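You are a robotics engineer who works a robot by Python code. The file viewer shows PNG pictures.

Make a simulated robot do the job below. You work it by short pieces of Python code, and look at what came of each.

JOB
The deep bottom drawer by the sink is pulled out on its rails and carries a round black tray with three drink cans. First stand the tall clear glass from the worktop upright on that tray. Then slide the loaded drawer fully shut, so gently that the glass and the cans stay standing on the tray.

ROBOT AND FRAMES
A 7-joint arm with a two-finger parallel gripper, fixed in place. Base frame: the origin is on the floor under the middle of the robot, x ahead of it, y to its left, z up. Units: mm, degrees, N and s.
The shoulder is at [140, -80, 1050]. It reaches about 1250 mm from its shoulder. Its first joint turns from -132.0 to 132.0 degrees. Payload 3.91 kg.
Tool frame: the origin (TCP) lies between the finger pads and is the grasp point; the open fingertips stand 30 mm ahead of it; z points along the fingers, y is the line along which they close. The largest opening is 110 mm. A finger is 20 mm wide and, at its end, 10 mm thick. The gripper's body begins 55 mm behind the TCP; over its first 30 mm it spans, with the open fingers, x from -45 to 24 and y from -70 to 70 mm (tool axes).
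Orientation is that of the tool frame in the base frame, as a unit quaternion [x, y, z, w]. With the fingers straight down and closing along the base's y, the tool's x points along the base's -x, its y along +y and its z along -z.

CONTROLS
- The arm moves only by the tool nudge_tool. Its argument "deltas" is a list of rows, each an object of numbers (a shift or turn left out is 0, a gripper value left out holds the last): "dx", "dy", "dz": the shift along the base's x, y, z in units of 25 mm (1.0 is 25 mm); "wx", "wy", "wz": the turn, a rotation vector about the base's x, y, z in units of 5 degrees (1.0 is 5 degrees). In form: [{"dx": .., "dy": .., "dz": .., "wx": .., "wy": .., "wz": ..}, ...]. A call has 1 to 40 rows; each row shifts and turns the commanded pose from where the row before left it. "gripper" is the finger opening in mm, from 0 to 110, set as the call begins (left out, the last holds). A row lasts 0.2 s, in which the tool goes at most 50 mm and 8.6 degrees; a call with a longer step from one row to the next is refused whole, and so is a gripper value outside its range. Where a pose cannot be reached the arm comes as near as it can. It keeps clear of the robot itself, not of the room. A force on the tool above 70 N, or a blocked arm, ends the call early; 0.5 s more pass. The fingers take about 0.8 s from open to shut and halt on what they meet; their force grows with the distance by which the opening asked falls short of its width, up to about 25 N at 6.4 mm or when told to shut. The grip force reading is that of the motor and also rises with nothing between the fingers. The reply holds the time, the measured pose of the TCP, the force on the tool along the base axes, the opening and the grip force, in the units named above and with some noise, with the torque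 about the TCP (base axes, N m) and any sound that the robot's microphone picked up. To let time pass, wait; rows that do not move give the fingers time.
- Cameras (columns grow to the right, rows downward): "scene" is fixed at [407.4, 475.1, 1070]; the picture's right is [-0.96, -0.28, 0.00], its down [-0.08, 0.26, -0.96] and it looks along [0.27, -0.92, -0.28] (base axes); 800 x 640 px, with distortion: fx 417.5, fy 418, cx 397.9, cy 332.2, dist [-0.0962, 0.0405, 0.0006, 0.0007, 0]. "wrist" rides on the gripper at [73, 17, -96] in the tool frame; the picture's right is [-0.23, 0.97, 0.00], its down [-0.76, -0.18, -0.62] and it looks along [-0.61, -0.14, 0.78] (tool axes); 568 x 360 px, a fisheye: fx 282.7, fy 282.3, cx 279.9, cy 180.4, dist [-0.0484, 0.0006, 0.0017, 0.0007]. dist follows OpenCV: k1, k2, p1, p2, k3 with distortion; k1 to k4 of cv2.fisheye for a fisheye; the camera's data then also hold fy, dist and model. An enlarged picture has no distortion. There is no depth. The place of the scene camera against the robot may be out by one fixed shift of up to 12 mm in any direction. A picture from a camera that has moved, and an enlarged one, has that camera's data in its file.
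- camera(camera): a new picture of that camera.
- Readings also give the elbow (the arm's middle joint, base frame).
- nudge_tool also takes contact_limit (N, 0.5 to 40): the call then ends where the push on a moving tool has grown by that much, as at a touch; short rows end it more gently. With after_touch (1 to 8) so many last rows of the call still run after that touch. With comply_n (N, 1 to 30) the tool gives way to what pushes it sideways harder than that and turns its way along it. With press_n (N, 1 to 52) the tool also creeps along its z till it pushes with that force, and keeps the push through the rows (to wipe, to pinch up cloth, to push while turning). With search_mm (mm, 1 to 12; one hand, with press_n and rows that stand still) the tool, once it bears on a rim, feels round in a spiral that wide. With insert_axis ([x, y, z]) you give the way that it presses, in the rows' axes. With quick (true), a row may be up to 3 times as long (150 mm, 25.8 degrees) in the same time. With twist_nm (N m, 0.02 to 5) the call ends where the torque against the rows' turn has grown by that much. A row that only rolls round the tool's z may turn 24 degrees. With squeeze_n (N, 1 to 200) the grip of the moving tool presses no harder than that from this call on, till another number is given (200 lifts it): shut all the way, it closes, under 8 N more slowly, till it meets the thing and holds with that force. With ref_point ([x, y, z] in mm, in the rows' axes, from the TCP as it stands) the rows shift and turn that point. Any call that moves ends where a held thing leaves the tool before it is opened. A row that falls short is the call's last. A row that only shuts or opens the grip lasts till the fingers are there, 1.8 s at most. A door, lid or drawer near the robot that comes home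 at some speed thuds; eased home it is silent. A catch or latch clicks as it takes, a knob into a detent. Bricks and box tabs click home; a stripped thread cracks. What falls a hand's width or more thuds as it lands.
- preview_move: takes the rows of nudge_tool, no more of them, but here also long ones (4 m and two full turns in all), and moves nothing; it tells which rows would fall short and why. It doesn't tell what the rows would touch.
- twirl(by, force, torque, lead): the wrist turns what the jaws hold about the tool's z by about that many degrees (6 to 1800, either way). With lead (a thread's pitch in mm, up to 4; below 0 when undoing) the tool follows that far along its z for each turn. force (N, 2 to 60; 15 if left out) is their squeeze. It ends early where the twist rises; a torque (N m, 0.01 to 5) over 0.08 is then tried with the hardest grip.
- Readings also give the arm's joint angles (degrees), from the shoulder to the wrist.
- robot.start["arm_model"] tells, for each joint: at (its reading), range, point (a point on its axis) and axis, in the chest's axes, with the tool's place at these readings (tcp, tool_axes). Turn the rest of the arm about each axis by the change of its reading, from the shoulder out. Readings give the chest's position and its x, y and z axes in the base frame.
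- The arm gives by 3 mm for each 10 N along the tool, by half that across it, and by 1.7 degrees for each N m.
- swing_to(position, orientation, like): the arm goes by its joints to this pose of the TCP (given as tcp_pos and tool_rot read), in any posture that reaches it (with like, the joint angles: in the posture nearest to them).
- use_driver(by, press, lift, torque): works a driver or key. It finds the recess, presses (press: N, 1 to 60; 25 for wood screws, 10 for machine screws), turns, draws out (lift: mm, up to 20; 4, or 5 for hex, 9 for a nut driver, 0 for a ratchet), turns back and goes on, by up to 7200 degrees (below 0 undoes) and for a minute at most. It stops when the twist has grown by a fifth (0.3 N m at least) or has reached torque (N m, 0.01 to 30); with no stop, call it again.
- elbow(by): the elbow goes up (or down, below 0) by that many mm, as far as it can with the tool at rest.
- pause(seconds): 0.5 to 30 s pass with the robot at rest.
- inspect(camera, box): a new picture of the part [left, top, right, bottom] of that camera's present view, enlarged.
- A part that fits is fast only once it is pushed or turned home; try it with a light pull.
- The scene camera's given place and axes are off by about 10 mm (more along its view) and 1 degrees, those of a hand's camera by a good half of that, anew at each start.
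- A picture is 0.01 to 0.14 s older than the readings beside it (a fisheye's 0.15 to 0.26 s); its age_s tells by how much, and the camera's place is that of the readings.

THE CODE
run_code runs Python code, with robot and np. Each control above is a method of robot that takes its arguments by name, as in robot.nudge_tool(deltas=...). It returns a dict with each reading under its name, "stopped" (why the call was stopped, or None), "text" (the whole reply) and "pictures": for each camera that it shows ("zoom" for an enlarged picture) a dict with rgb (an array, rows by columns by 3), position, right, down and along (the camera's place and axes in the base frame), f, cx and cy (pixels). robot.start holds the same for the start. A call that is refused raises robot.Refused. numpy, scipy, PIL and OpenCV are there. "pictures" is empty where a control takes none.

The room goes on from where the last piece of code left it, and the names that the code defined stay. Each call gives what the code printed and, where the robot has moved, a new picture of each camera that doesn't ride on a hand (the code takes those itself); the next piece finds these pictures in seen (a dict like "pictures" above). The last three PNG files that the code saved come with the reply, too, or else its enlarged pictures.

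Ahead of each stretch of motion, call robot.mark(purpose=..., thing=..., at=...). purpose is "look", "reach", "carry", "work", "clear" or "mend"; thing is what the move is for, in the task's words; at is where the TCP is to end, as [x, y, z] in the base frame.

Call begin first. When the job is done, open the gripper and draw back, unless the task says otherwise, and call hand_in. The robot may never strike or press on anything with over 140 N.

Request:
begin()

```text
The code runs in /workdir/runs/start0.
clock: 0.0
tcp_pos: [439.6, -298.2, 1163.5]
tool_rot: [0.0, 1.0, 0.0, 0.0]
wrist_force: [1.0, 0.7, 0.1]
torque: [0.0, 0.01, 0.0]
grip_width: 109.9
gripper_force: 0.0
joint angles: [3.6, -15.3, -27.2, 134.1, -8.0, 59.8, -26.0]
elbow: [36.1, -93.0, 1584.4]
chest position: [140.2, 0.6, 1049.7]
chest axes: [[1.0, 0.0, 0.0], [0.0, 1.0, 0.0], [0.0, 0.0, 1.0]]
at 0 s; pictures: scene
```

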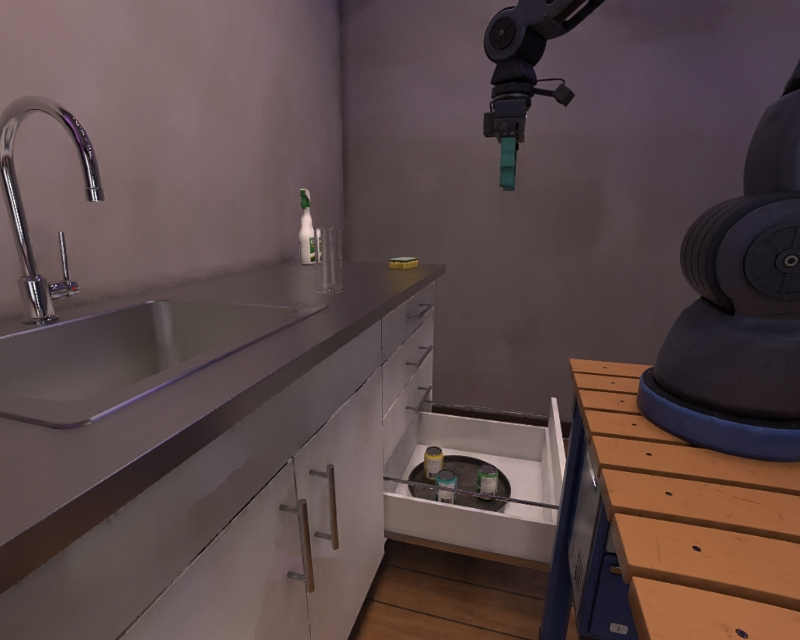

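```python
import cv2, json
from PIL import Image
s=robot.start
print(s.keys())
print(s['arm_model'])
for k,v in s['pictures'].items():
    print(k,{a:b for a,b in v.items() if a!='rgb'})
w=robot.camera(camera='wrist')
print(w['text'])
P={}
P['w0']=w['pictures']['wrist']
print({a:b for a,b in P['w0'].items() if a!='rgb'})
Image.fromarray(P['w0']['rgb']).resize((1136,720)).save('w0.png')
z=robot.inspect(camera='scene',box=[270,170,430,310]);P['zg']=z['pictures']['zoom']
print({a:b for a,b in P['zg'].items() if a!='rgb'})
Image.fromarray(P['zg']['rgb']).save('zg.png')
z=robot.inspect(camera='scene',box=[370,380,590,580]);P['zd']=z['pictures']['zoom']
Image.fromarray(P['zd']['rgb']).save('zd.png')
print({a:b for a,b in P['zd'].items() if a!='rgb'})
```

```text
dict_keys(['stopped', 'text', 'clock', 'tcp_pos', 'tool_rot', 'wrist_force', 'torque', 'grip_width', 'gripper_force', 'joint angles', 'elbow', 'chest position', 'chest axes', 'pictures', 'arm_model'])
{'at': [3.65, -15.29, -27.22, 134.12, -8.0, 59.79, -26.01], 'range': [[-129.0, 129.0], [-84.0, 118.0], [-147.0, 147.0], [2.0, 147.0], [-164.0, 164.0], [-115.0, 115.0], [-172.0, 172.0]], 'point': [[0.0, -80.0, -169.8], [0.0, -79.9, 0.2], [-42.7, -77.2, 156.7], [-105.6, -93.6, 532.3], [35.8, -169.4, 490.1], [299.5, -298.0, 319.3], [299.5, -297.9, 249.3]], 'axis': [[0.0, 0.0, -1.0], [0.0636, 0.998, 0.0], [-0.2633, 0.0168, 0.9646], [0.497, 0.8593, 0.1206], [0.7769, -0.3787, -0.5031], [0.4383, 0.8988, 0.0003], [0.0002, 0.0002, -1.0]], 'slides': [False, False, False, False, False, False, False], 'tcp': [299.5, -297.9, 114.3], 'tool_axes': [[-1.0, -0.0002, -0.0002], [-0.0002, 1.0, 0.0002], [0.0002, 0.0002, -1.0]]}
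scene {'position': array([ 407.4,  475.1, 1070. ]), 'right': array([-0.9588, -0.2842,  0.    ]), 'down': array([-0.0785,  0.2649, -0.9611]), 'along': array([ 0.2731, -0.9214, -0.2763]), 'f': 417.5, 'cx': 397.9, 'cy': 332.2, 'fy': 418.0, 'dist': array([-0.0962,  0.0405,  0.0006,  0.0007,  0.    ]), 'model': 'radial', 'age_s': 0.118}
wrist {'position': array([ 367.1, -280.6, 1258.5]), 'right': array([ 2.264e-01,  9.740e-01, -4.000e-04]), 'down': array([ 0.7623, -0.177 ,  0.6226]), 'along': array([ 0.6064, -0.1412, -0.7825]), 'f': 282.7, 'cx': 279.9, 'cy': 180.4, 'fy': 282.3, 'dist': array([-0.0484,  0.0006,  0.0017,  0.0007]), 'model': 'fisheye', 'age_s': 0.186}
taken
{'position': array([ 367.1, -280.6, 1258.5]), 'right': array([ 2.264e-01,  9.740e-01, -4.000e-04]), 'down': array([ 0.7623, -0.177 ,  0.6226]), 'along': array([ 0.6064, -0.1412, -0.7825]), 'f': 282.7, 'cx': 279.9, 'cy': 180.4, 'fy': 282.3, 'dist': array([-0.0484,  0.0006,  0.0017,  0.0007]), 'model': 'fisheye', 'age_s': 0.186}
{'position': array([ 407.4,  475.1, 1070. ]), 'right': array([-0.9588, -0.2842,  0.    ]), 'down': array([-0.0785,  0.2649, -0.9611]), 'along': array([ 0.2731, -0.9214, -0.2763]), 'f': 1859.9, 'cx': 619.2, 'cy': 738.9, 'age_s': 0.118}
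{'position': array([ 407.4,  475.1, 1070. ]), 'right': array([-0.9588, -0.2842,  0.    ]), 'down': array([-0.0785,  0.2649, -0.9611]), 'along': array([ 0.2731, -0.9214, -0.2763]), 'f': 1269.4, 'cx': 139.1, 'cy': -145.5, 'age_s': 0.118}
at 0 s; pictures: w0.png, zg.png, zd.png
```

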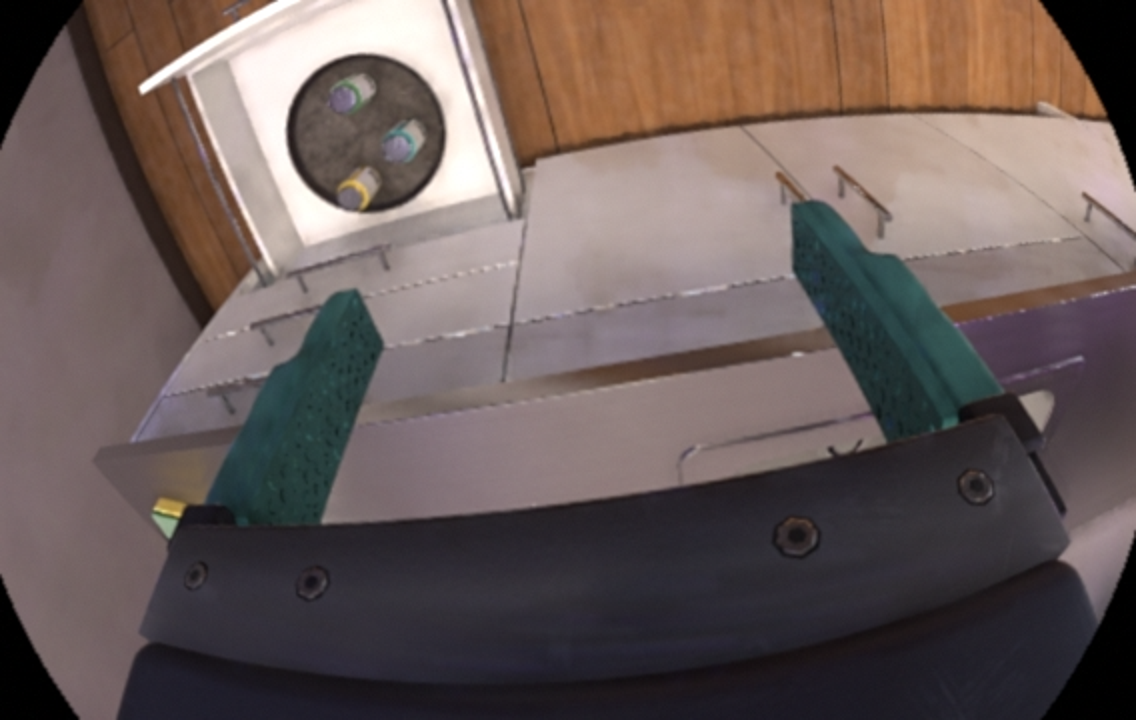

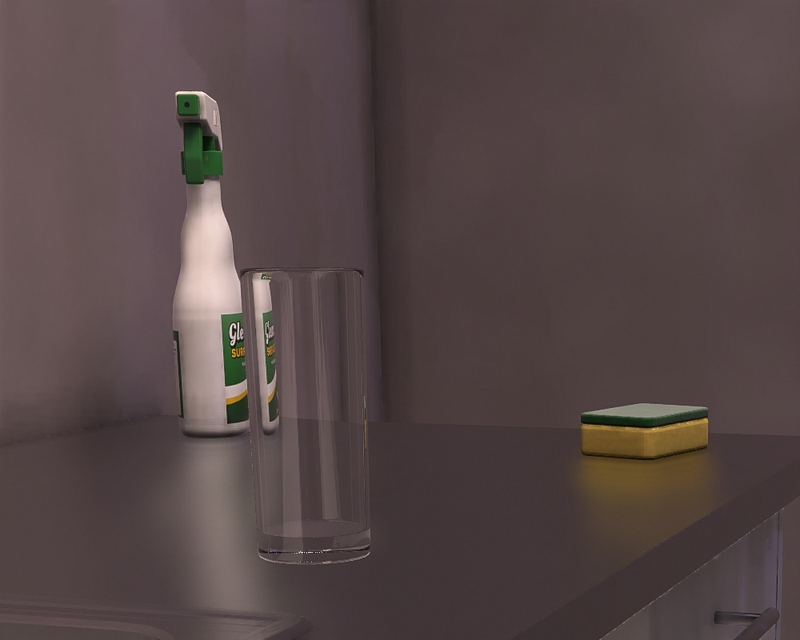

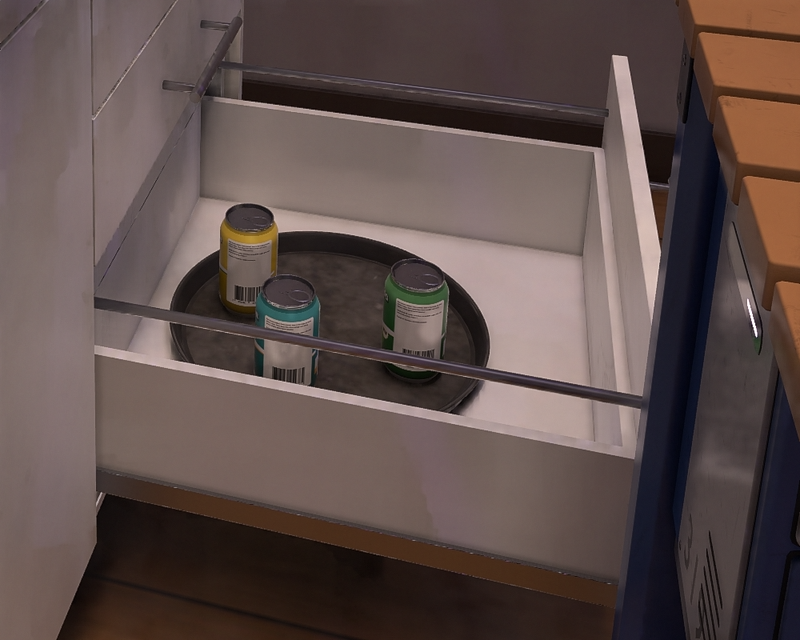

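```python
from scipy.spatial.transform import Rotation as Rot
def ray(p,u,v):
    fy=p.get('fy',p['f'])
    K=np.array([[p['f'],0,p['cx']],[0,fy,p['cy']],[0,0,1.]])
    pt=np.array([[[u,v]]],float)
    m=p.get('model')
    if m=='fisheye': xy=cv2.fisheye.undistortPoints(pt,K,np.array(p['dist'],float))[0,0]
    elif m=='radial': xy=cv2.undistortPointsIter(pt,K,np.array(p['dist'],float),None,None,(3,100,1e-9))[0,0]
    else: xy=[(u-p['cx'])/p['f'],(v-p['cy'])/fy]
    d=xy[0]*np.array(p['right'])+xy[1]*np.array(p['down'])+np.array(p['along'])
    return np.array(p['position'],float),d/np.linalg.norm(d)
def proj(p,X):
    X=np.atleast_2d(np.array(X,float))-p['position']
    c=np.stack([X@p['right'],X@p['down'],X@p['along']],1)
    fy=p.get('fy',p['f'])
    K=np.array([[p['f'],0,p['cx']],[0,fy,p['cy']],[0,0,1.]])
    m=p.get('model')
    if m=='fisheye':
        r=np.hypot(c[:,0],c[:,1]);th=np.arctan2(r,c[:,2]);k=p['dist']
        td=th*(1+k[0]*th**2+k[1]*th**4+k[2]*th**6+k[3]*th**8)
        return np.stack([p['f']*td*c[:,0]/r+p['cx'],fy*td*c[:,1]/r+p['cy']],1)
    return cv2.projectPoints(c,np.zeros(3),np.zeros(3),K,np.array(p['dist'],float) if m=='radial' else np.zeros(5))[0][:,0]
def onp(p,u,v,val,ax=2):
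    o,d=ray(p,u,v);return o+d*(val-o[ax])/d[ax]
def tri(*obs):
    A=np.zeros((3,3));b=np.zeros(3);R=[ray(*o) for o in obs]
    for o,d in R:
        M=np.eye(3)-np.outer(d,d);A+=M;b+=M@o
    X=np.linalg.solve(A,b)
    return X.round(1),[round(float(np.linalg.norm(np.cross(X-o,d))),1) for o,d in R]
def zoom(cam,box,name):
    z=robot.inspect(camera=cam,box=box);P[name]=z['pictures']['zoom']
    Image.fromarray(P[name]['rgb']).save(name+'.png');print(name,P[name]['rgb'].shape,{a:b for a,b in P[name].items() if a!='rgb'})
    return P[name]
np.set_printoptions(suppress=True,precision=3)
zoom('wrist',[60,0,290,160],'wz0')
zoom('scene',[360,240,480,420],'zh')
zoom('scene',[440,0,640,200],'zr')
```

```text
wz0 (568, 568, 3) {'position': array([ 367.1, -280.6, 1258.5]), 'right': array([ 0.226,  0.974, -0.   ]), 'down': array([ 0.762, -0.177,  0.623]), 'along': array([ 0.606, -0.141, -0.782]), 'f': 399.8, 'cx': 550.8, 'cy': 524.6, 'age_s': 0.186}
zh (640, 800, 3) {'position': array([ 407.4,  475.1, 1070. ]), 'right': array([-0.959, -0.284,  0.   ]), 'down': array([-0.079,  0.265, -0.961]), 'along': array([ 0.273, -0.921, -0.276]), 'f': 1474.6, 'cx': 321.1, 'cy': 327.9, 'age_s': 0.118}
zr (640, 800, 3) {'position': array([ 407.4,  475.1, 1070. ]), 'right': array([-0.959, -0.284,  0.   ]), 'down': array([-0.079,  0.265, -0.961]), 'along': array([ 0.273, -0.921, -0.276]), 'f': 1222.1, 'cx': -37.5, 'cy': 1030.6, 'age_s': 0.118}
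at 0 s; pictures: wz0.png, zh.png, zr.png
```

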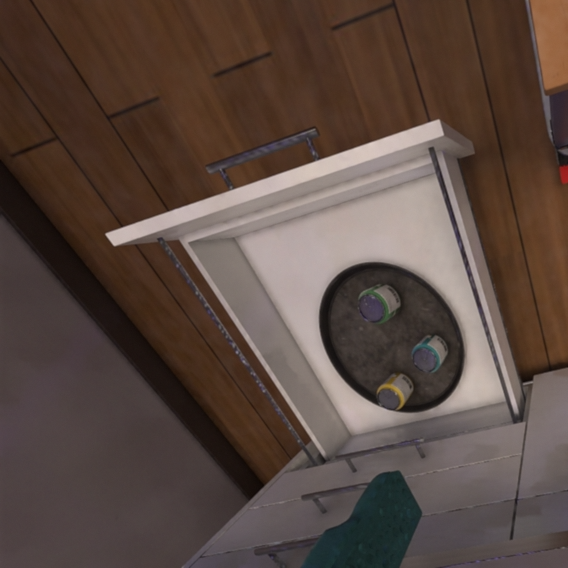

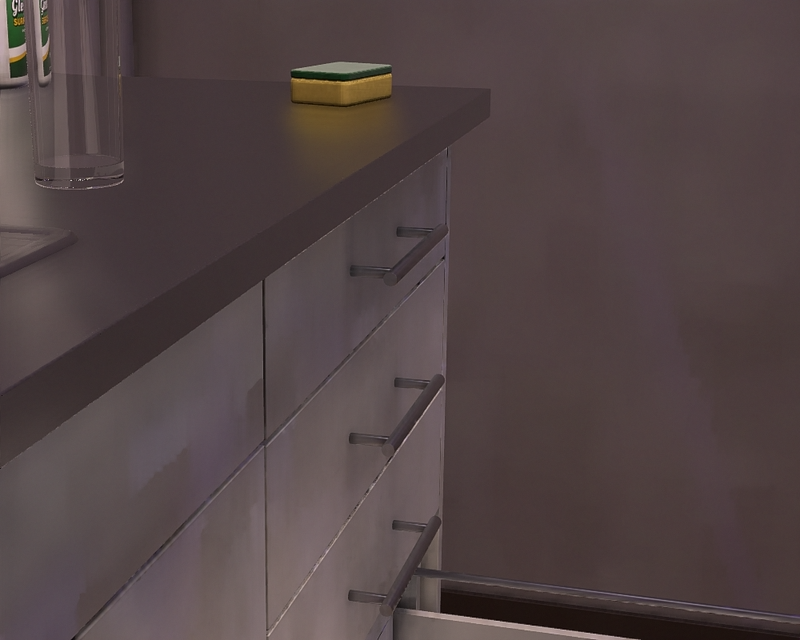

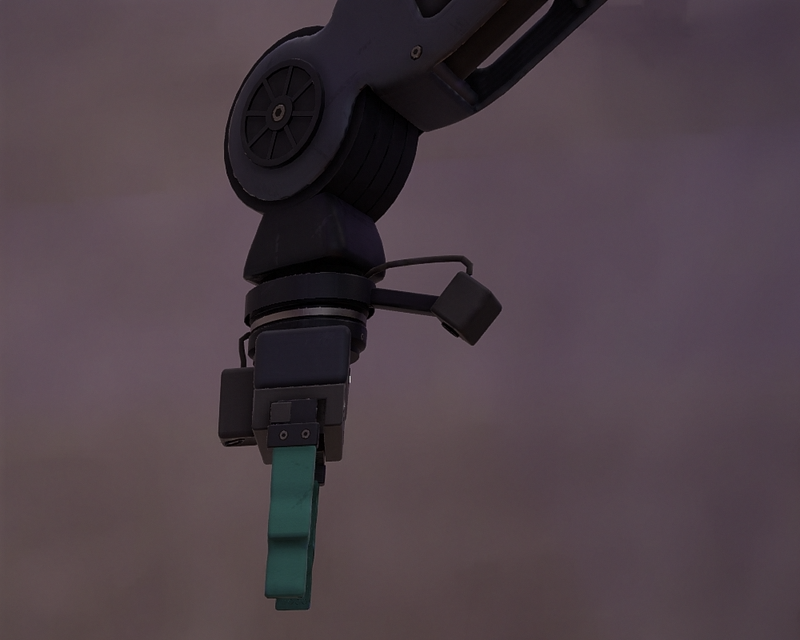

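```python
zd,wz,zg,zh,w0,zr=P['zd'],P['wz0'],P['zg'],P['zh'],P['w0'],P['zr']
sc=robot.start['pictures']['scene']
print('yellow top',tri((zd,249,216),(wz,389,399)))
print('teal top',tri((zd,289,291),(wz,425,359)))
print('green top',tri((zd,417,274),(wz,372,308)))
print('front far top corner (inner)',tri((zd,612,56),(wz,114,246)))
print('front far top corner (outer)',tri((zd,626,57),(wz,106,235)))
print('far rail at front',tri((zd,607,113),(wz,161,240)))
print('near rail at front',tri((zd,643,402),(wz,432,149)))
print('inner far floor corner front',tri((zd,583,255),(wz,236,238)))
print('inner far floor corner back',tri((zd,200,197),(wz,352,437)))
print('worktop corner top',tri((zh,490,89),(w0,93/2,460/2)))
print('sink corner',tri((zh,75,234),(w0,685/2,449/2)))
print('handle3 near end',tri((zh,386,610),(wz,423,441)))
print('handle3 far end',tri((zh,437,520),(wz,336,458)))
print('sponge',tri((zh,341,80),(w0,165/2,515/2)))
# finger tips
for y in (-55,55): print(proj(zr,[439.6,-298.2+y*1.09,1133.5]), proj(w0,[439.6,-298.2+y*1.09,1133.5])*2)
for z in (880,900,910,920):
    print(z,'glass base',onp(zg,314,552,z),'corner',onp(zh,490,89,z),onp(zh,0,392,z), onp(sc,0,545,z))
```

```text
yellow top (array([ 641.8, -754.9,  292.2]), [2.6, 2.6])
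teal top (array([ 573.8, -627.6,  294.8]), [3.3, 3.3])
green top (array([ 451.3, -695.2,  293.8]), [4.8, 4.8])
front far top corner (inner) (array([  253.7, -1031.4,   414.6]), [6.1, 6.1])
front far top corner (outer) (array([  238.2, -1029.4,   416.3]), [6.0, 6.0])
far rail at front (array([ 257.2, -988.2,  359.8]), [5.2, 5.2])
near rail at front (array([ 258.8, -451.8,  374.4]), [6.2, 6.2])
inner far floor corner front (array([ 268.3, -967.9,  177.9]), [5.2, 5.2])
inner far floor corner back (array([ 753.7, -975.4,  170.5]), [0.4, 0.4])
worktop corner top (array([  682.1, -1071.8,   883.9]), [1.9, 1.9])
sink corner (array([ 770.3, -254.1,  898.2]), [5.9, 5.9])
handle3 near end (array([ 678.4, -627.6,  496. ]), [1.6, 1.6])
handle3 far end (array([ 676. , -828.4,  494.3]), [0.3, 0.3])
sponge (array([ 817.2, -998.9,  891.2]), [7.2, 7.2])
[[294.085 572.862]] [[352.745 329.886]]
[[286.357 554.74 ]] [[781.725 245.395]]
880 glass base [ 870.795 -477.844  880.   ] corner [  684.694 -1095.525   880.   ] [693.208 -31.441 880.   ] [694.611 357.681 880.   ]
900 glass base [ 822.017 -377.534  900.   ] corner [ 655.505 -930.196  900.   ] [663.123  21.879 900.   ] [664.378 370.041 900.   ]
910 glass base [ 797.628 -327.379  910.   ] corner [ 640.911 -847.531  910.   ] [648.08   48.539 910.   ] [649.262 376.22  910.   ]
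920 glass base [ 773.238 -277.225  920.   ] corner [ 626.316 -764.867  920.   ] [633.038  75.199 920.   ] [634.146 382.4   920.   ]
at 0 s; pictures: none, as the robot has not moved
```

```python
zoom('scene',[470,120,550,200],'zf')
zoom('wrist',[130,120,230,220],'wl')
zoom('wrist',[370,80,470,180],'wr')
def corners(tcp,R,w=110):
    L=[]
    for s in (-1,1):
        for yy in (w/2,w/2+10):
            for xx in (-10,10): L.append(np.array(tcp)+R@np.array([xx,s*yy,30]))
    return np.array(L)
R0=Rot.from_quat([0,1,0,0]).as_matrix()
C=corners([439.6,-298.2,1163.5],R0)
for n in ('zf','wl','wr'): print(n);print(np.c_[C,proj(P[n],C)])
```

```text
zf (640, 800, 3) {'position': array([ 407.4,  475.1, 1070. ]), 'right': array([-0.959, -0.284,  0.   ]), 'down': array([-0.079,  0.265, -0.961]), 'along': array([ 0.273, -0.921, -0.276]), 'f': 3121.6, 'cx': -460.5, 'cy': 1640.0, 'age_s': 0.118}
wl (568, 568, 3) {'position': array([ 367.1, -280.6, 1258.5]), 'right': array([ 0.226,  0.974, -0.   ]), 'down': array([ 0.762, -0.177,  0.623]), 'along': array([ 0.606, -0.141, -0.782]), 'f': 1319.8, 'cx': 803.7, 'cy': 340.9, 'age_s': 0.186}
wr (568, 568, 3) {'position': array([ 367.1, -280.6, 1258.5]), 'right': array([ 0.226,  0.974, -0.   ]), 'down': array([ 0.762, -0.177,  0.623]), 'along': array([ 0.606, -0.141, -0.782]), 'f': 1035.2, 'cx': -343.7, 'cy': 525.5, 'age_s': 0.186}
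zf
[[ 449.6   -353.2   1133.5    343.184  470.148]
 [ 429.6   -353.2   1133.5    428.654  468.168]
 [ 449.6   -363.2   1133.5    345.097  473.423]
 [ 429.6   -363.2   1133.5    429.547  471.49 ]
 [ 449.6   -243.2   1133.5    318.587  428.05 ]
 [ 429.6   -243.2   1133.5    417.171  425.408]
 [ 449.6   -233.2   1133.5    315.969  423.569]
 [ 429.6   -233.2   1133.5    415.947  420.85 ]]
wl
[[ 449.6   -353.2   1133.5    369.717  323.493]
 [ 429.6   -353.2   1133.5    292.716  184.193]
 [ 449.6   -363.2   1133.5    292.966  338.293]
 [ 429.6   -363.2   1133.5    210.387  201.545]
 [ 449.6   -243.2   1133.5   1314.324  141.346]
 [ 429.6   -243.2   1133.5   1315.986  -31.479]
 [ 449.6   -233.2   1133.5   1410.506  122.799]
 [ 429.6   -233.2   1133.5   1421.227  -53.661]]
wr
[[ 449.6   -353.2   1133.5   -684.099  511.847]
 [ 429.6   -353.2   1133.5   -744.496  402.585]
 [ 449.6   -363.2   1133.5   -744.3    523.455]
 [ 429.6   -363.2   1133.5   -809.072  416.196]
 [ 449.6   -243.2   1133.5     56.814  368.978]
 [ 429.6   -243.2   1133.5     58.117  233.42 ]
 [ 449.6   -233.2   1133.5    132.255  354.43 ]
 [ 429.6   -233.2   1133.5    140.665  216.022]]
at 0 s; pictures: zf.png, wl.png, wr.png
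```

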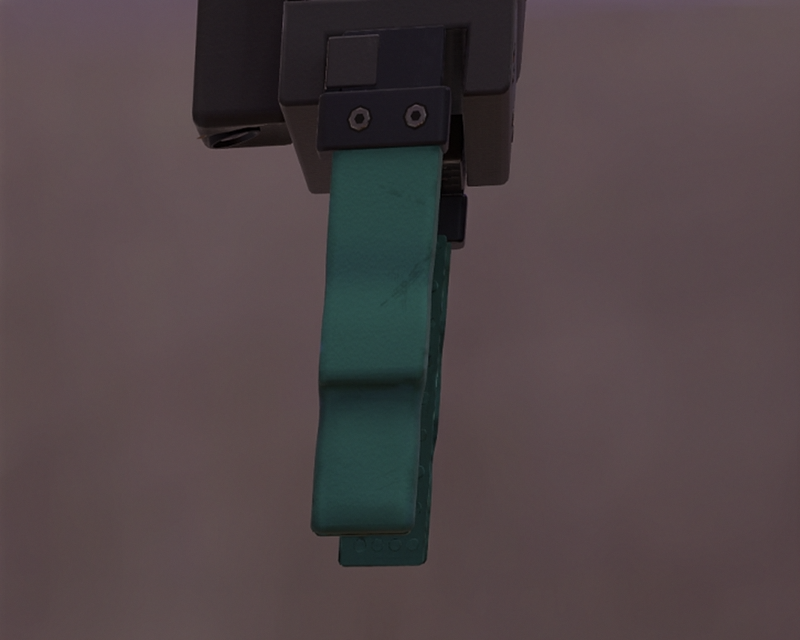

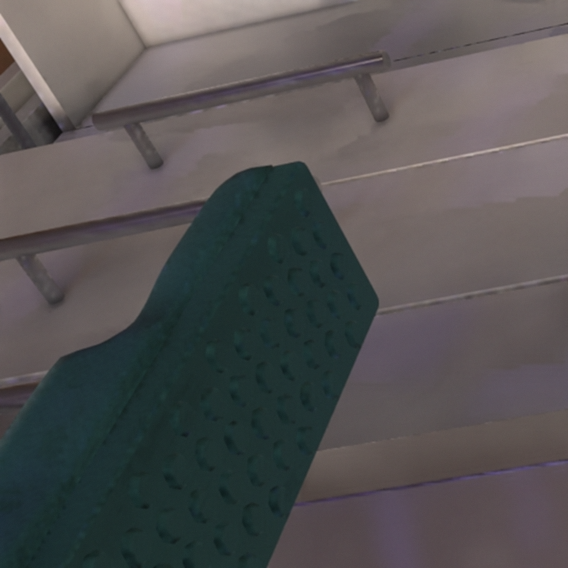

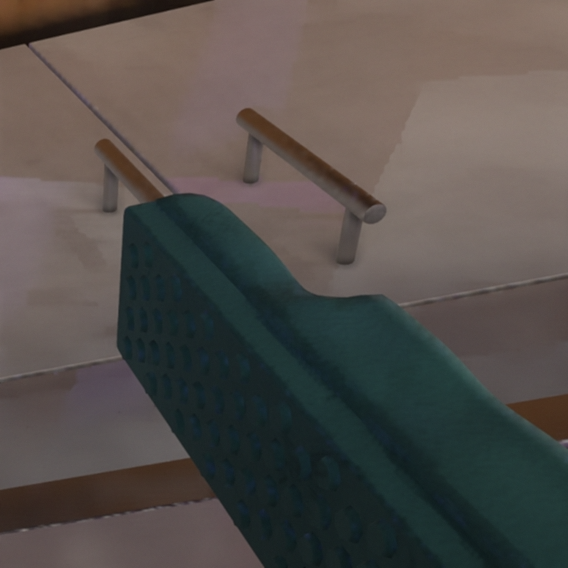

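```python
zoom('scene',[240,420,400,620],'zdoor')
zoom('scene',[0,260,400,620],'zwide')
zoom('wrist',[230,50,480,230],'wmid')
```

```text
zdoor (640, 800, 3) {'position': array([ 407.4,  475.1, 1070. ]), 'right': array([-0.959, -0.284,  0.   ]), 'down': array([-0.079,  0.265, -0.961]), 'along': array([ 0.273, -0.921, -0.276]), 'f': 1253.6, 'cx': 645.6, 'cy': -264.6, 'age_s': 0.118}
zwide (640, 800, 3) {'position': array([ 407.4,  475.1, 1070. ]), 'right': array([-0.959, -0.284,  0.   ]), 'down': array([-0.079,  0.265, -0.961]), 'along': array([ 0.273, -0.921, -0.276]), 'f': 703.4, 'cx': 745.7, 'cy': 129.3, 'age_s': 0.118}
wmid (568, 568, 3) {'position': array([ 367.1, -280.6, 1258.5]), 'right': array([ 0.226,  0.974, -0.   ]), 'down': array([ 0.762, -0.177,  0.623]), 'along': array([ 0.606, -0.141, -0.782]), 'f': 472.9, 'cx': 92.1, 'cy': 386.0, 'age_s': 0.186}
at 0 s; pictures: zdoor.png, zwide.png, wmid.png
```

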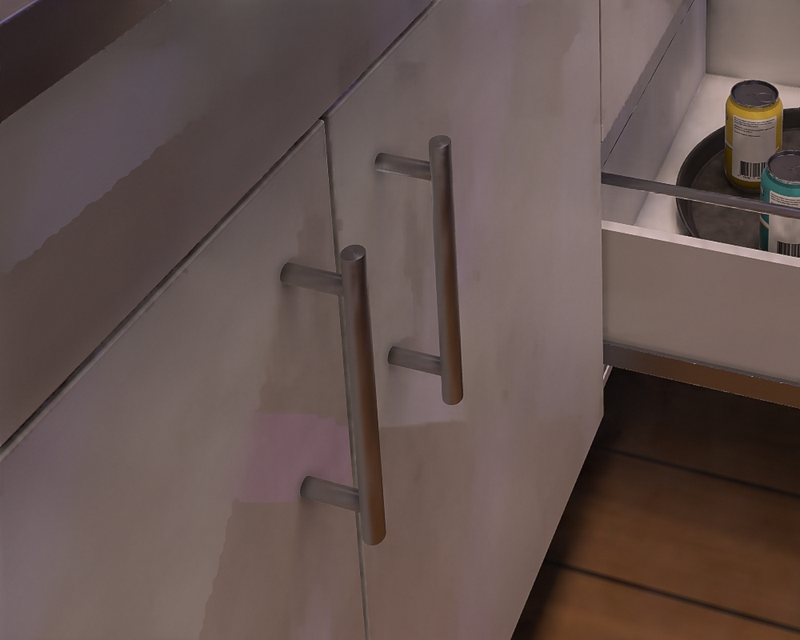

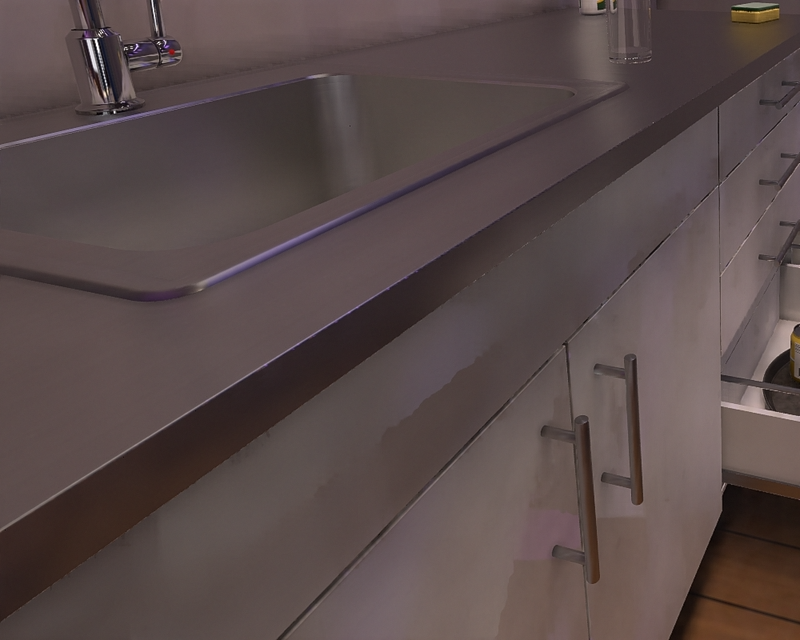

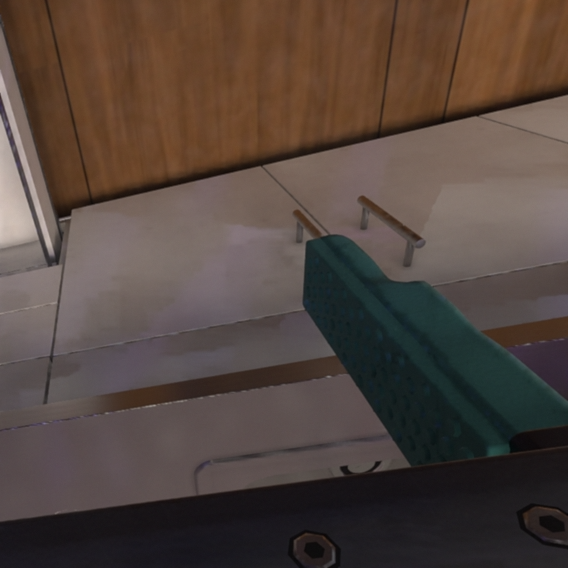

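```python
zoom('wrist',[135,18,231,114],'wtray')
zoom('scene',[295,215,365,305],'zglass')
zoom('scene',[400,435,520,525],'ztray')
```

```text
wtray (568, 568, 3) {'position': array([ 367.1, -280.6, 1258.5]), 'right': array([ 0.226,  0.974, -0.   ]), 'down': array([ 0.762, -0.177,  0.623]), 'along': array([ 0.606, -0.141, -0.782]), 'f': 1099.0, 'cx': 753.9, 'cy': 834.8, 'age_s': 0.186}
zglass (640, 800, 3) {'position': array([ 407.4,  475.1, 1070. ]), 'right': array([-0.959, -0.284,  0.   ]), 'down': array([-0.079,  0.265, -0.961]), 'along': array([ 0.273, -0.921, -0.276]), 'f': 2919.4, 'cx': 879.9, 'cy': 829.9, 'age_s': 0.118}
ztray (640, 800, 3) {'position': array([ 407.4,  475.1, 1070. ]), 'right': array([-0.959, -0.284,  0.   ]), 'down': array([-0.079,  0.265, -0.961]), 'along': array([ 0.273, -0.921, -0.276]), 'f': 2712.6, 'cx': -13.3, 'cy': -657.0, 'age_s': 0.118}
at 0 s; pictures: wtray.png, zglass.png, ztray.png
```

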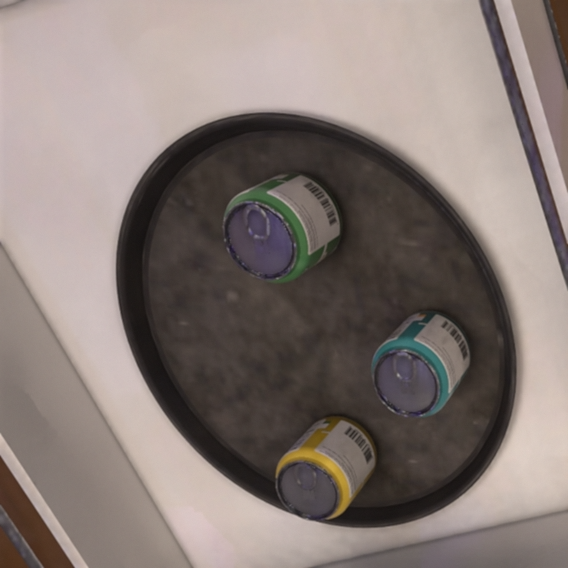

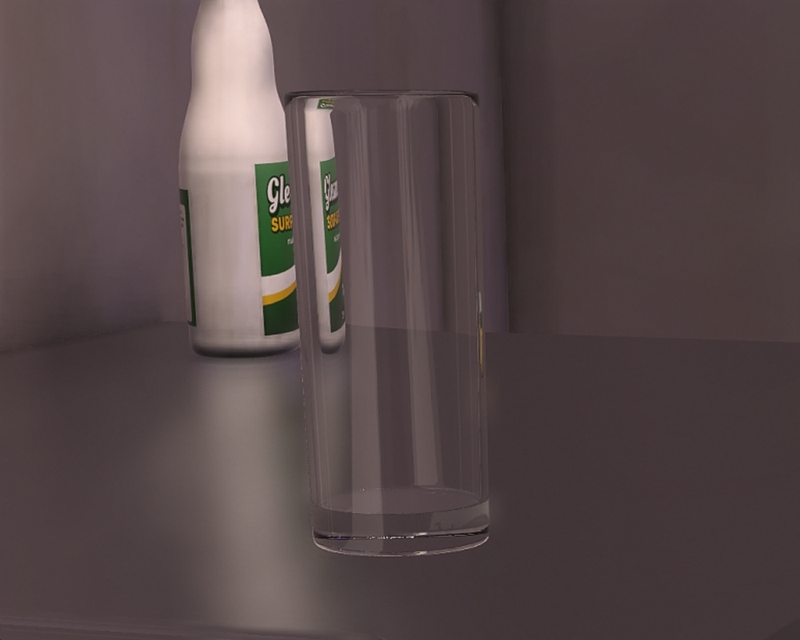

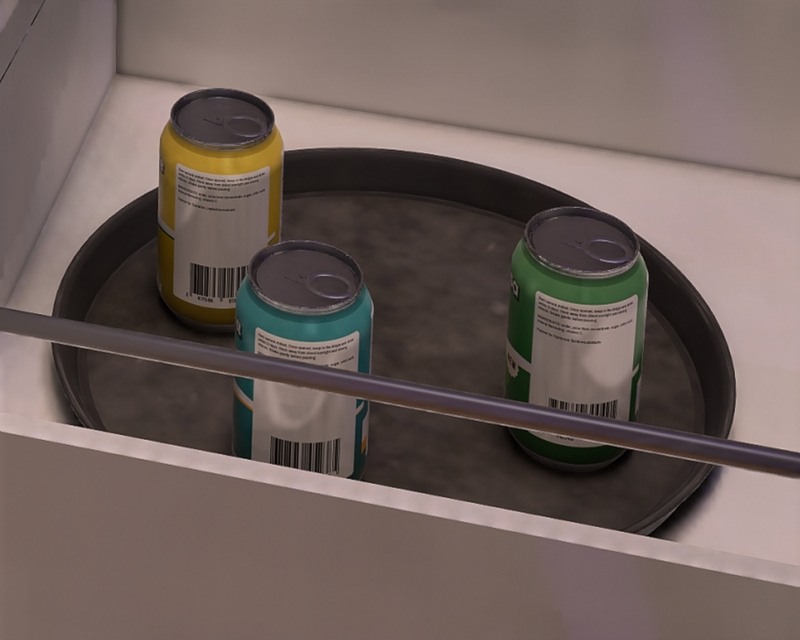

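```python
from scipy.optimize import least_squares
P['sc']=sc
def isscene(p): return abs(p['position'][1]-475.1)<.01
def corr(p,x):
    e=x[:6] if isscene(p) else x[6:12]
    M=np.stack([p['right'],p['down'],p['along']],1)
    q=dict(p);q['position']=np.array(p['position'])+M@e[:3]
    M2=M@Rot.from_rotvec(np.radians(e[3:])).as_matrix()
    q['right'],q['down'],q['along']=M2.T
    return q
pts={
'yel':[('ztray',222,115),('wtray',308,490)],
'teal':[('ztray',305,275),('wtray',406,382)],
'green':[('ztray',582,241),('wtray',260,240)],
'spot':[('ztray',497,308),('wtray',232,296)],
'ffi':[('zd',612,56),('wz0',114,246)],
'ffo':[('zd',626,57),('wz0',106,235)],
'farrail':[('zd',607,113),('wz0',161,240)],
'fl1':[('zd',583,255),('wz0',236,238)],
'fl2':[('ztray',116,73),('wl',145,47)],
'wt':[('zh',490,89),('w0',46.5,230)],
'h3n':[('zh',386,610),('wl',388,61)],
'h3f':[('zh',437,520),('wl',94,122)],
'h3pn':[('zh',351,596),('wl',381,116)],
'h3pf':[('zh',394,525),('wl',155,163)],
'dtop':[('zdoor',353,253),('wr',374,213)],
'dpt':[('zdoor',286,273),('wr',346,259)],
'dpb':[('zdoor',306,488),('wr',250,179)],
'd2pb':[('zdoor',393,355),('wr',109,208)],
'doorbot':[('zdoor',603,416),('wmid',72,209)],
'doortop':[('zh',265,445),('wmid',52,357)],
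}
known=[('zf',339,566,[449.6,-353.2,1133.5]),('zf',427,565,[429.6,-353.2,1133.5]),('zf',311,535,[449.6,-240,1133.5]),('zf',413,533,[429.6,-240,1133.5]),
('wl',380,304,[449.6,-353.2,1133.5]),('wl',303,160,[429.6,-353.2,1133.5]),('wr',117,349,[449.6,-243.2,1133.5]),('wr',124,207,[429.6,-243.2,1133.5])]
lines=[('zwide',(0,531),(400,283),1),('zh',(0,392),(490,89),1),('zwide',(283,636),(718,186),1),('zdoor',(326,121),(367,638),2),('zdoor',(600,2),(603,410),2),('zdoor',(603,416),(512,639),1),
('zd',(96,303),(643,402),0),('zd',(224,66),(607,113),0),('zd',(96,346),(634,448),0),('zg',(372,0),(385,420),2),
('wmid',(72,209),(567,96),1),('wmid',(0,430),(345,374),1),('wmid',(72,209),(46,403),2),('wz0',(106,235),(439,120),1),('wz0',(432,149),(517,420),0),('wz0',(161,240),(318,464),0)]
def res(x):
    Q={}
    def g(n):
        if n not in Q: Q[n]=corr(P[n],x)
        return Q[n]
    r=list(x[:3]/[9,9,12])+list(x[3:6]/0.8)+list(x[6:9]/4)+list(x[9:12]/0.5)+[x[12]/2]
    for k,obs in pts.items():
        Rr=[ray(g(n),u,v) for n,u,v in obs]
        A=sum(np.eye(3)-np.outer(d,d) for o,d in Rr);b=sum((np.eye(3)-np.outer(d,d))@o for o,d in Rr)
        X=np.linalg.solve(A,b)
        for o,d in Rr: r+=list(np.cross(X-o,d)/np.linalg.norm(X-o)/0.0012)
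    for n,u,v,X in known:
        o,d=ray(g(n),u,v);r+=list(np.cross(np.array(X)-o,d)/1.0)
    Rz=Rot.from_euler('z',x[12],degrees=True).as_matrix()
    for n,a,b,ax in lines:
        d1=ray(g(n),*a)[1];d2=ray(g(n),*b)[1];nn=np.cross(d1,d2)
        r.append(nn@Rz[:,ax]/0.0015)
    return np.array(r)
sol=least_squares(res,np.zeros(13),loss='soft_l1',diff_step=None,x_scale=[5]*3+[.5]*3+[5]*3+[.5]*4)
X_=sol.x;print(X_,sol.cost);print(np.sqrt(np.diag(np.linalg.inv(sol.jac.T@sol.jac))))
print(res(X_)[-len(lines)-24:].round(1))
c=lambda n:corr(P[n],X_)
for k,obs in pts.items(): print(k,tri(*[(c(n),u,v) for n,u,v in obs]))
```

```text
[  0.27  -16.265  -1.176   0.474  -0.05    0.066  -2.447  -0.614   7.936
  -0.813  -0.592  -0.539   0.077] 13.801378249129748
[4.48  3.837 9.806 0.162 0.298 0.159 0.817 0.729 1.294 0.171 0.243 0.246
 0.322]
[-0.2  0.   0.2 -0.  -0.  -0.4  0.1  0.   0.6  0.1 -0.  -0.1 -0.2  0.2
 -0.3 -0.1 -0.2  0.1  0.2  0.4  0.3  0.2 -0.1  0.   0.5 -0.4  0.4 -0.
  0.8  0.4  0.1 -0.1 -0.1  0.5 -1.6  0.4  0.3 -0.4  2.6  2. ]
yel (array([ 647.6, -763.5,  319.5]), [0.6, 0.6])
teal (array([ 582.2, -641.4,  317.2]), [0.7, 0.7])
green (array([ 459.2, -706.6,  317. ]), [0.4, 0.4])
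spot (array([ 504.8, -804. ,  204.8]), [0.6, 0.6])
ffi (array([  265.1, -1022.6,   448.3]), [0.2, 0.2])
ffo (array([  249.9, -1020.7,   449.9]), [0.0, 0.0])
farrail (array([ 268.5, -983.8,  392.3]), [0.8, 0.8])
fl1 (array([ 279.9, -972.5,  207.4]), [1.2, 1.2])
fl2 (array([ 757.5, -981.7,  201.9]), [0.2, 0.2])
wt (array([  674.8, -1035.9,   915.6]), [0.8, 0.8])
h3n (array([ 678.6, -625.9,  525.7]), [0.6, 0.6])
h3f (array([ 677.8, -826.2,  525.4]), [0.2, 0.2])
h3pn (array([ 714.6, -647.4,  523.4]), [0.1, 0.1])
h3pf (array([ 714.9, -805.4,  524. ]), [0.4, 0.4])
dtop (array([677.6,  38.7, 701.7]), [0.1, 0.1])
dpt (array([714. ,  39.4, 683.2]), [0.1, 0.1])
dpb (array([714.8,  38.5, 555.7]), [0.2, 0.2])
d2pb (array([714.5, -53.5, 556.8]), [0.2, 0.2])
doorbot (array([ 717.4, -427. ,  166.8]), [0.1, 0.1])
doortop (array([ 716.5, -426.8,  739.3]), [1.3, 1.3])
at 0 s; pictures: none, as the robot has not moved
```

```python
def plane(p,a,b):
    o,d1=ray(p,*a);d2=ray(p,*b)[1];n=np.cross(d1,d2);n/=np.linalg.norm(n);return n,n@o
n1,k1=plane(c('zwide'),(0,531),(400,283));n2,k2=plane(c('wmid'),(0,430),(345,374))
for y in (200,0,-400): print(np.linalg.solve(np.array([n1,n2,[0,1,0]]),[k1,k2,y]))
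g=c('zglass')
for z in (905,910,915,920):
    b=onp(g,401,539,z);l=onp(g,313,540,z);r=onp(g,489,538,z)
    t=onp(g,382,96,b[1],1);dist=np.linalg.norm(t-g['position'])
    ang=np.arccos(ray(g,285,96)[1]@ray(g,480,96)[1])
    print(z,b,np.linalg.norm(l-r),t,t[2]-z,ang*dist)
def circ(Pn):
    Pn=np.array(Pn)[:,:2];A=np.c_[2*Pn,np.ones(len(Pn))];s=np.linalg.lstsq(A,(Pn**2).sum(1),rcond=None)[0];r=np.sqrt(s[2]+s[0]**2+s[1]**2);return s[:2],r,(np.linalg.norm(Pn-s[:2],axis=1)-r).round(1)
for z in (225,230,235):
    print(z,circ([onp(c('wtray'),u,v,z) for u,v in [(265,113),(116,265),(518,375),(375,528),(160,155),(450,205),(180,430)]]))
    print(z,circ([onp(c('ztray'),u,v,z) for u,v in [(350,147),(52,320),(735,400),(640,535),(100,228),(520,175)]]))
print(circ([onp(c('wtray'),u,v,205) for u,v in [(270,131),(147,275),(503,370),(380,507),(200,415)]]))
for u,v in [(106,235),(439,120),(443,136),(114,246)]: print(onp(c('wz0'),u,v,449))
for z in (340,360,380,400): print(z,[onp(c('wz0'),u,v,z) for u,v in [(208,169),(318,132)]])
print(onp(c('zd'),660,187,-805,1), onp(c('zd'),652,186,-805,1))
print('bottle',onp(c('zg'),215,430,913),'sponge',onp(c('zg'),645,452,913),'tap',onp(c('sc'),40,320,913))
print('cart',[onp(c('sc'),570,359,z) for z in (780,800,820)])
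```

```text
[678.409 200.    908.722]
[680.306   0.    907.175]
[ 684.1   -400.     904.079]
905 [ 869.968 -476.8    905.   ] 62.91250662914178 [ 869.472 -476.8   1059.777] 154.77685010079654 66.52200680681158
910 [ 857.206 -450.589  910.   ] 61.174183367842424 [ 856.724 -450.589 1060.5  ] 150.50024099305801 64.68395014659534
915 [ 844.444 -424.379  915.   ] 59.43586010654302 [ 843.975 -424.379 1061.224] 146.2236318853195 62.84589348637912
920 [ 831.682 -398.168  920.   ] 57.69753684524394 [ 831.227 -398.168 1061.947] 141.94702277758097 61.00783682616289
225 (array([ 554.972, -735.478]), np.float64(172.36137631779863), array([-0.1,  0.8,  0.4,  0.4,  0.2, -0.7, -1.1]))
225 (array([ 553.339, -736.099]), np.float64(173.0098252366606), array([ 1. , -0.4, -2.1,  1.8, -0.6,  0.3]))
230 (array([ 554.076, -733.28 ]), np.float64(171.52215187217283), array([-0.1,  0.8,  0.4,  0.4,  0.2, -0.7, -1.1]))
230 (array([ 552.496, -729.085]), np.float64(172.00507275693434), array([ 1. , -0.4, -2.1,  1.8, -0.6,  0.3]))
235 (array([ 553.179, -731.082]), np.float64(170.6829274265477), array([-0.1,  0.8,  0.4,  0.4,  0.2, -0.7, -1.1]))
235 (array([ 551.652, -722.07 ]), np.float64(171.00032027720908), array([ 1. , -0.4, -2.1,  1.8, -0.6,  0.3]))
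(array([ 555.5  , -735.583]), np.float64(157.22779508442747), array([ 1.4, -0.7, -1.7,  1.9, -1. ]))
[  249.733 -1021.485   449.   ]
[ 249.619 -431.043  449.   ]
[ 266.248 -431.915  449.   ]
[  264.943 -1022.032   449.   ]
340 [array([ 198.263, -863.251,  340.   ]), array([ 200.872, -650.871,  340.   ])]
360 [array([ 202.049, -850.547,  360.   ]), array([ 204.601, -642.825,  360.   ])]
380 [array([ 205.835, -837.842,  380.   ]), array([ 208.33 , -634.778,  380.   ])]
400 [array([ 209.621, -825.138,  400.   ]), array([ 212.059, -626.732,  400.   ])]
[ 226.311 -805.     401.757] [ 234.034 -805.     401.645]
bottle [1201.121 -975.692  913.   ] sponge [ 802.197 -924.841  913.   ] tap [1244.205  -19.872  913.   ]
cart [array([ 286.745, -474.826,  780.   ]), array([ 294.677, -412.946,  800.   ]), array([ 302.61 , -351.067,  820.   ])]
at 0 s; pictures: none, as the robot has not moved
```

```python
print('cart corner',tri((c('sc'),570,359),(c('wz0'),545,95)))
state={'r':robot.start}
def show(r):
    state['r']=r
    print({k:r.get(k) for k in ('stopped','clock','tcp_pos','tool_rot','wrist_force','torque','grip_width','gripper_force','joint angles','elbow')})
    for l in r['text'].splitlines():
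        if not any(l.startswith(k) for k in ('clock','tcp_pos','tool_rot','wrist_force','torque','grip_width','gripper_force','joint angles','elbow','chest')): print('  >',l)
def mkrows(Ps,Rs=None,grip=None):
    rows=[]
    for i in range(1,len(Ps)):
        d=(np.array(Ps[i])-np.array(Ps[i-1]))/25
        row=dict(dx=float(d[0]),dy=float(d[1]),dz=float(d[2]))
        if Rs is not None:
            w=np.degrees((Rs[i]*Rs[i-1].inv()).as_rotvec())/5
            row.update(wx=float(w[0]),wy=float(w[1]),wz=float(w[2]))
        if grip is not None: row['gripper']=grip
        rows.append(row)
    return rows
def ease(n):
    t=np.linspace(0,1,n+1);return (1-np.cos(np.pi*t))/2
def blend(W,rad):
    W=[np.array(w,float) for w in W];out=[W[0]]
    if np.isscalar(rad): rad=[rad]*(len(W)-2)
    for i in range(1,len(W)-1):
        a,b,cc=W[i-1],W[i],W[i+1]
        la=np.linalg.norm(a-b);lb=np.linalg.norm(cc-b)
        ra=min(rad[i-1],la*(0.95 if i==1 else .5));rb=min(rad[i-1],lb*(0.95 if i==len(W)-2 else .5))
        p=b+(a-b)/la*ra;q=b+(cc-b)/lb*rb
        for t in np.linspace(0,1,20): out.append((1-t)**2*p+2*t*(1-t)*b+t*t*q)
    out.append(W[-1]);return np.array(out)
def sample(C,s):
    L=np.r_[0,np.cumsum(np.linalg.norm(np.diff(C,axis=0),axis=1))]
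    return np.stack([np.interp(s*L[-1],L,C[:,k]) for k in range(3)],1)
p0=np.array(robot.start['tcp_pos'])
Rd=Rot.from_quat([0,1,0,0])
Rp=Rot.from_euler('y',-50,degrees=True)*Rd
print(Rp.as_matrix())
Ps=[p0,[850,-448,1130],[857,-450,1030],[857,-450,1090],[529,-750,1090],[529,-818,700],[529,-818,325],[529,-818,560],[160,-726,540],[160,-726,425],[420,-726,425],[660,-726,425]]
Rs=[Rd]*8+[Rp]*4
print(robot.preview_move(deltas=mkrows(Ps,Rs))['text'])
```

```text
cart corner (array([ 313. , -281. ,  842.5]), [1.4, 1.4])
[[-0.643  0.     0.766]
 [ 0.     1.     0.   ]
 [-0.766  0.    -0.643]]
every row is in reach
at 0 s; pictures: scene
```

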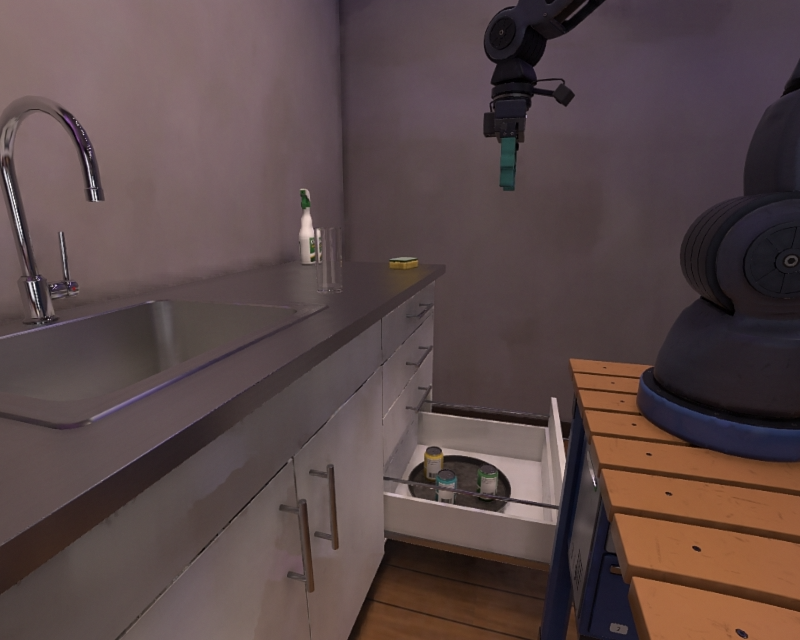

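```python
robot.mark(purpose='reach',thing='tall clear glass',at=[857,-450,1028])
cmd=np.array([855,-449,1122.])
C=blend([p0,[845,-446,1160],cmd],120)
rows=mkrows(sample(C,ease(16)))
print(max(25*np.linalg.norm([r['dx'],r['dy'],r['dz']]) for r in rows))
show(robot.nudge_tool(deltas=rows))
w=robot.camera(camera='wrist');P['w1']=w['pictures']['wrist']
Image.fromarray(P['w1']['rgb']).resize((1136,720),Image.LANCZOS).save('w1.png')
zoom('wrist',[180,10,380,210],'w1z')
zoom('scene',[270,150,390,310],'s1z')
```

```text
44.38865165795003
{'stopped': None, 'clock': 3.8, 'tcp_pos': [854.7, -448.6, 1121.5], 'tool_rot': [0.0, 1.0, 0.0, 0.0], 'wrist_force': [0.6, -0.2, 0.3], 'torque': [-0.04, 0.0, -0.01], 'grip_width': 109.9, 'gripper_force': 0.0, 'joint angles': [10.7, 34.6, -25.7, 80.6, 15.4, 68.3, -38.1], 'elbow': [467.4, -161.8, 1470.0]}
  > joints allow a turn about the tool's z of: [240.0, -150.0]
w1z (568, 568, 3) {'position': array([ 784.2, -430.8, 1216.6]), 'right': array([0.229, 0.974, 0.001]), 'down': array([ 0.762, -0.18 ,  0.622]), 'along': array([ 0.606, -0.142, -0.783]), 'f': 644.1, 'cx': 283.5, 'cy': 490.6, 'age_s': 0.188}
s1z (640, 800, 3) {'position': array([ 407.4,  475.1, 1070. ]), 'right': array([-0.959, -0.284,  0.   ]), 'down': array([-0.079,  0.265, -0.961]), 'along': array([ 0.273, -0.921, -0.276]), 'f': 1622.1, 'cx': 670.5, 'cy': 726.2, 'age_s': 0.12}
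at 4 s; pictures: scene, w1.png, w1z.png, s1z.png
```

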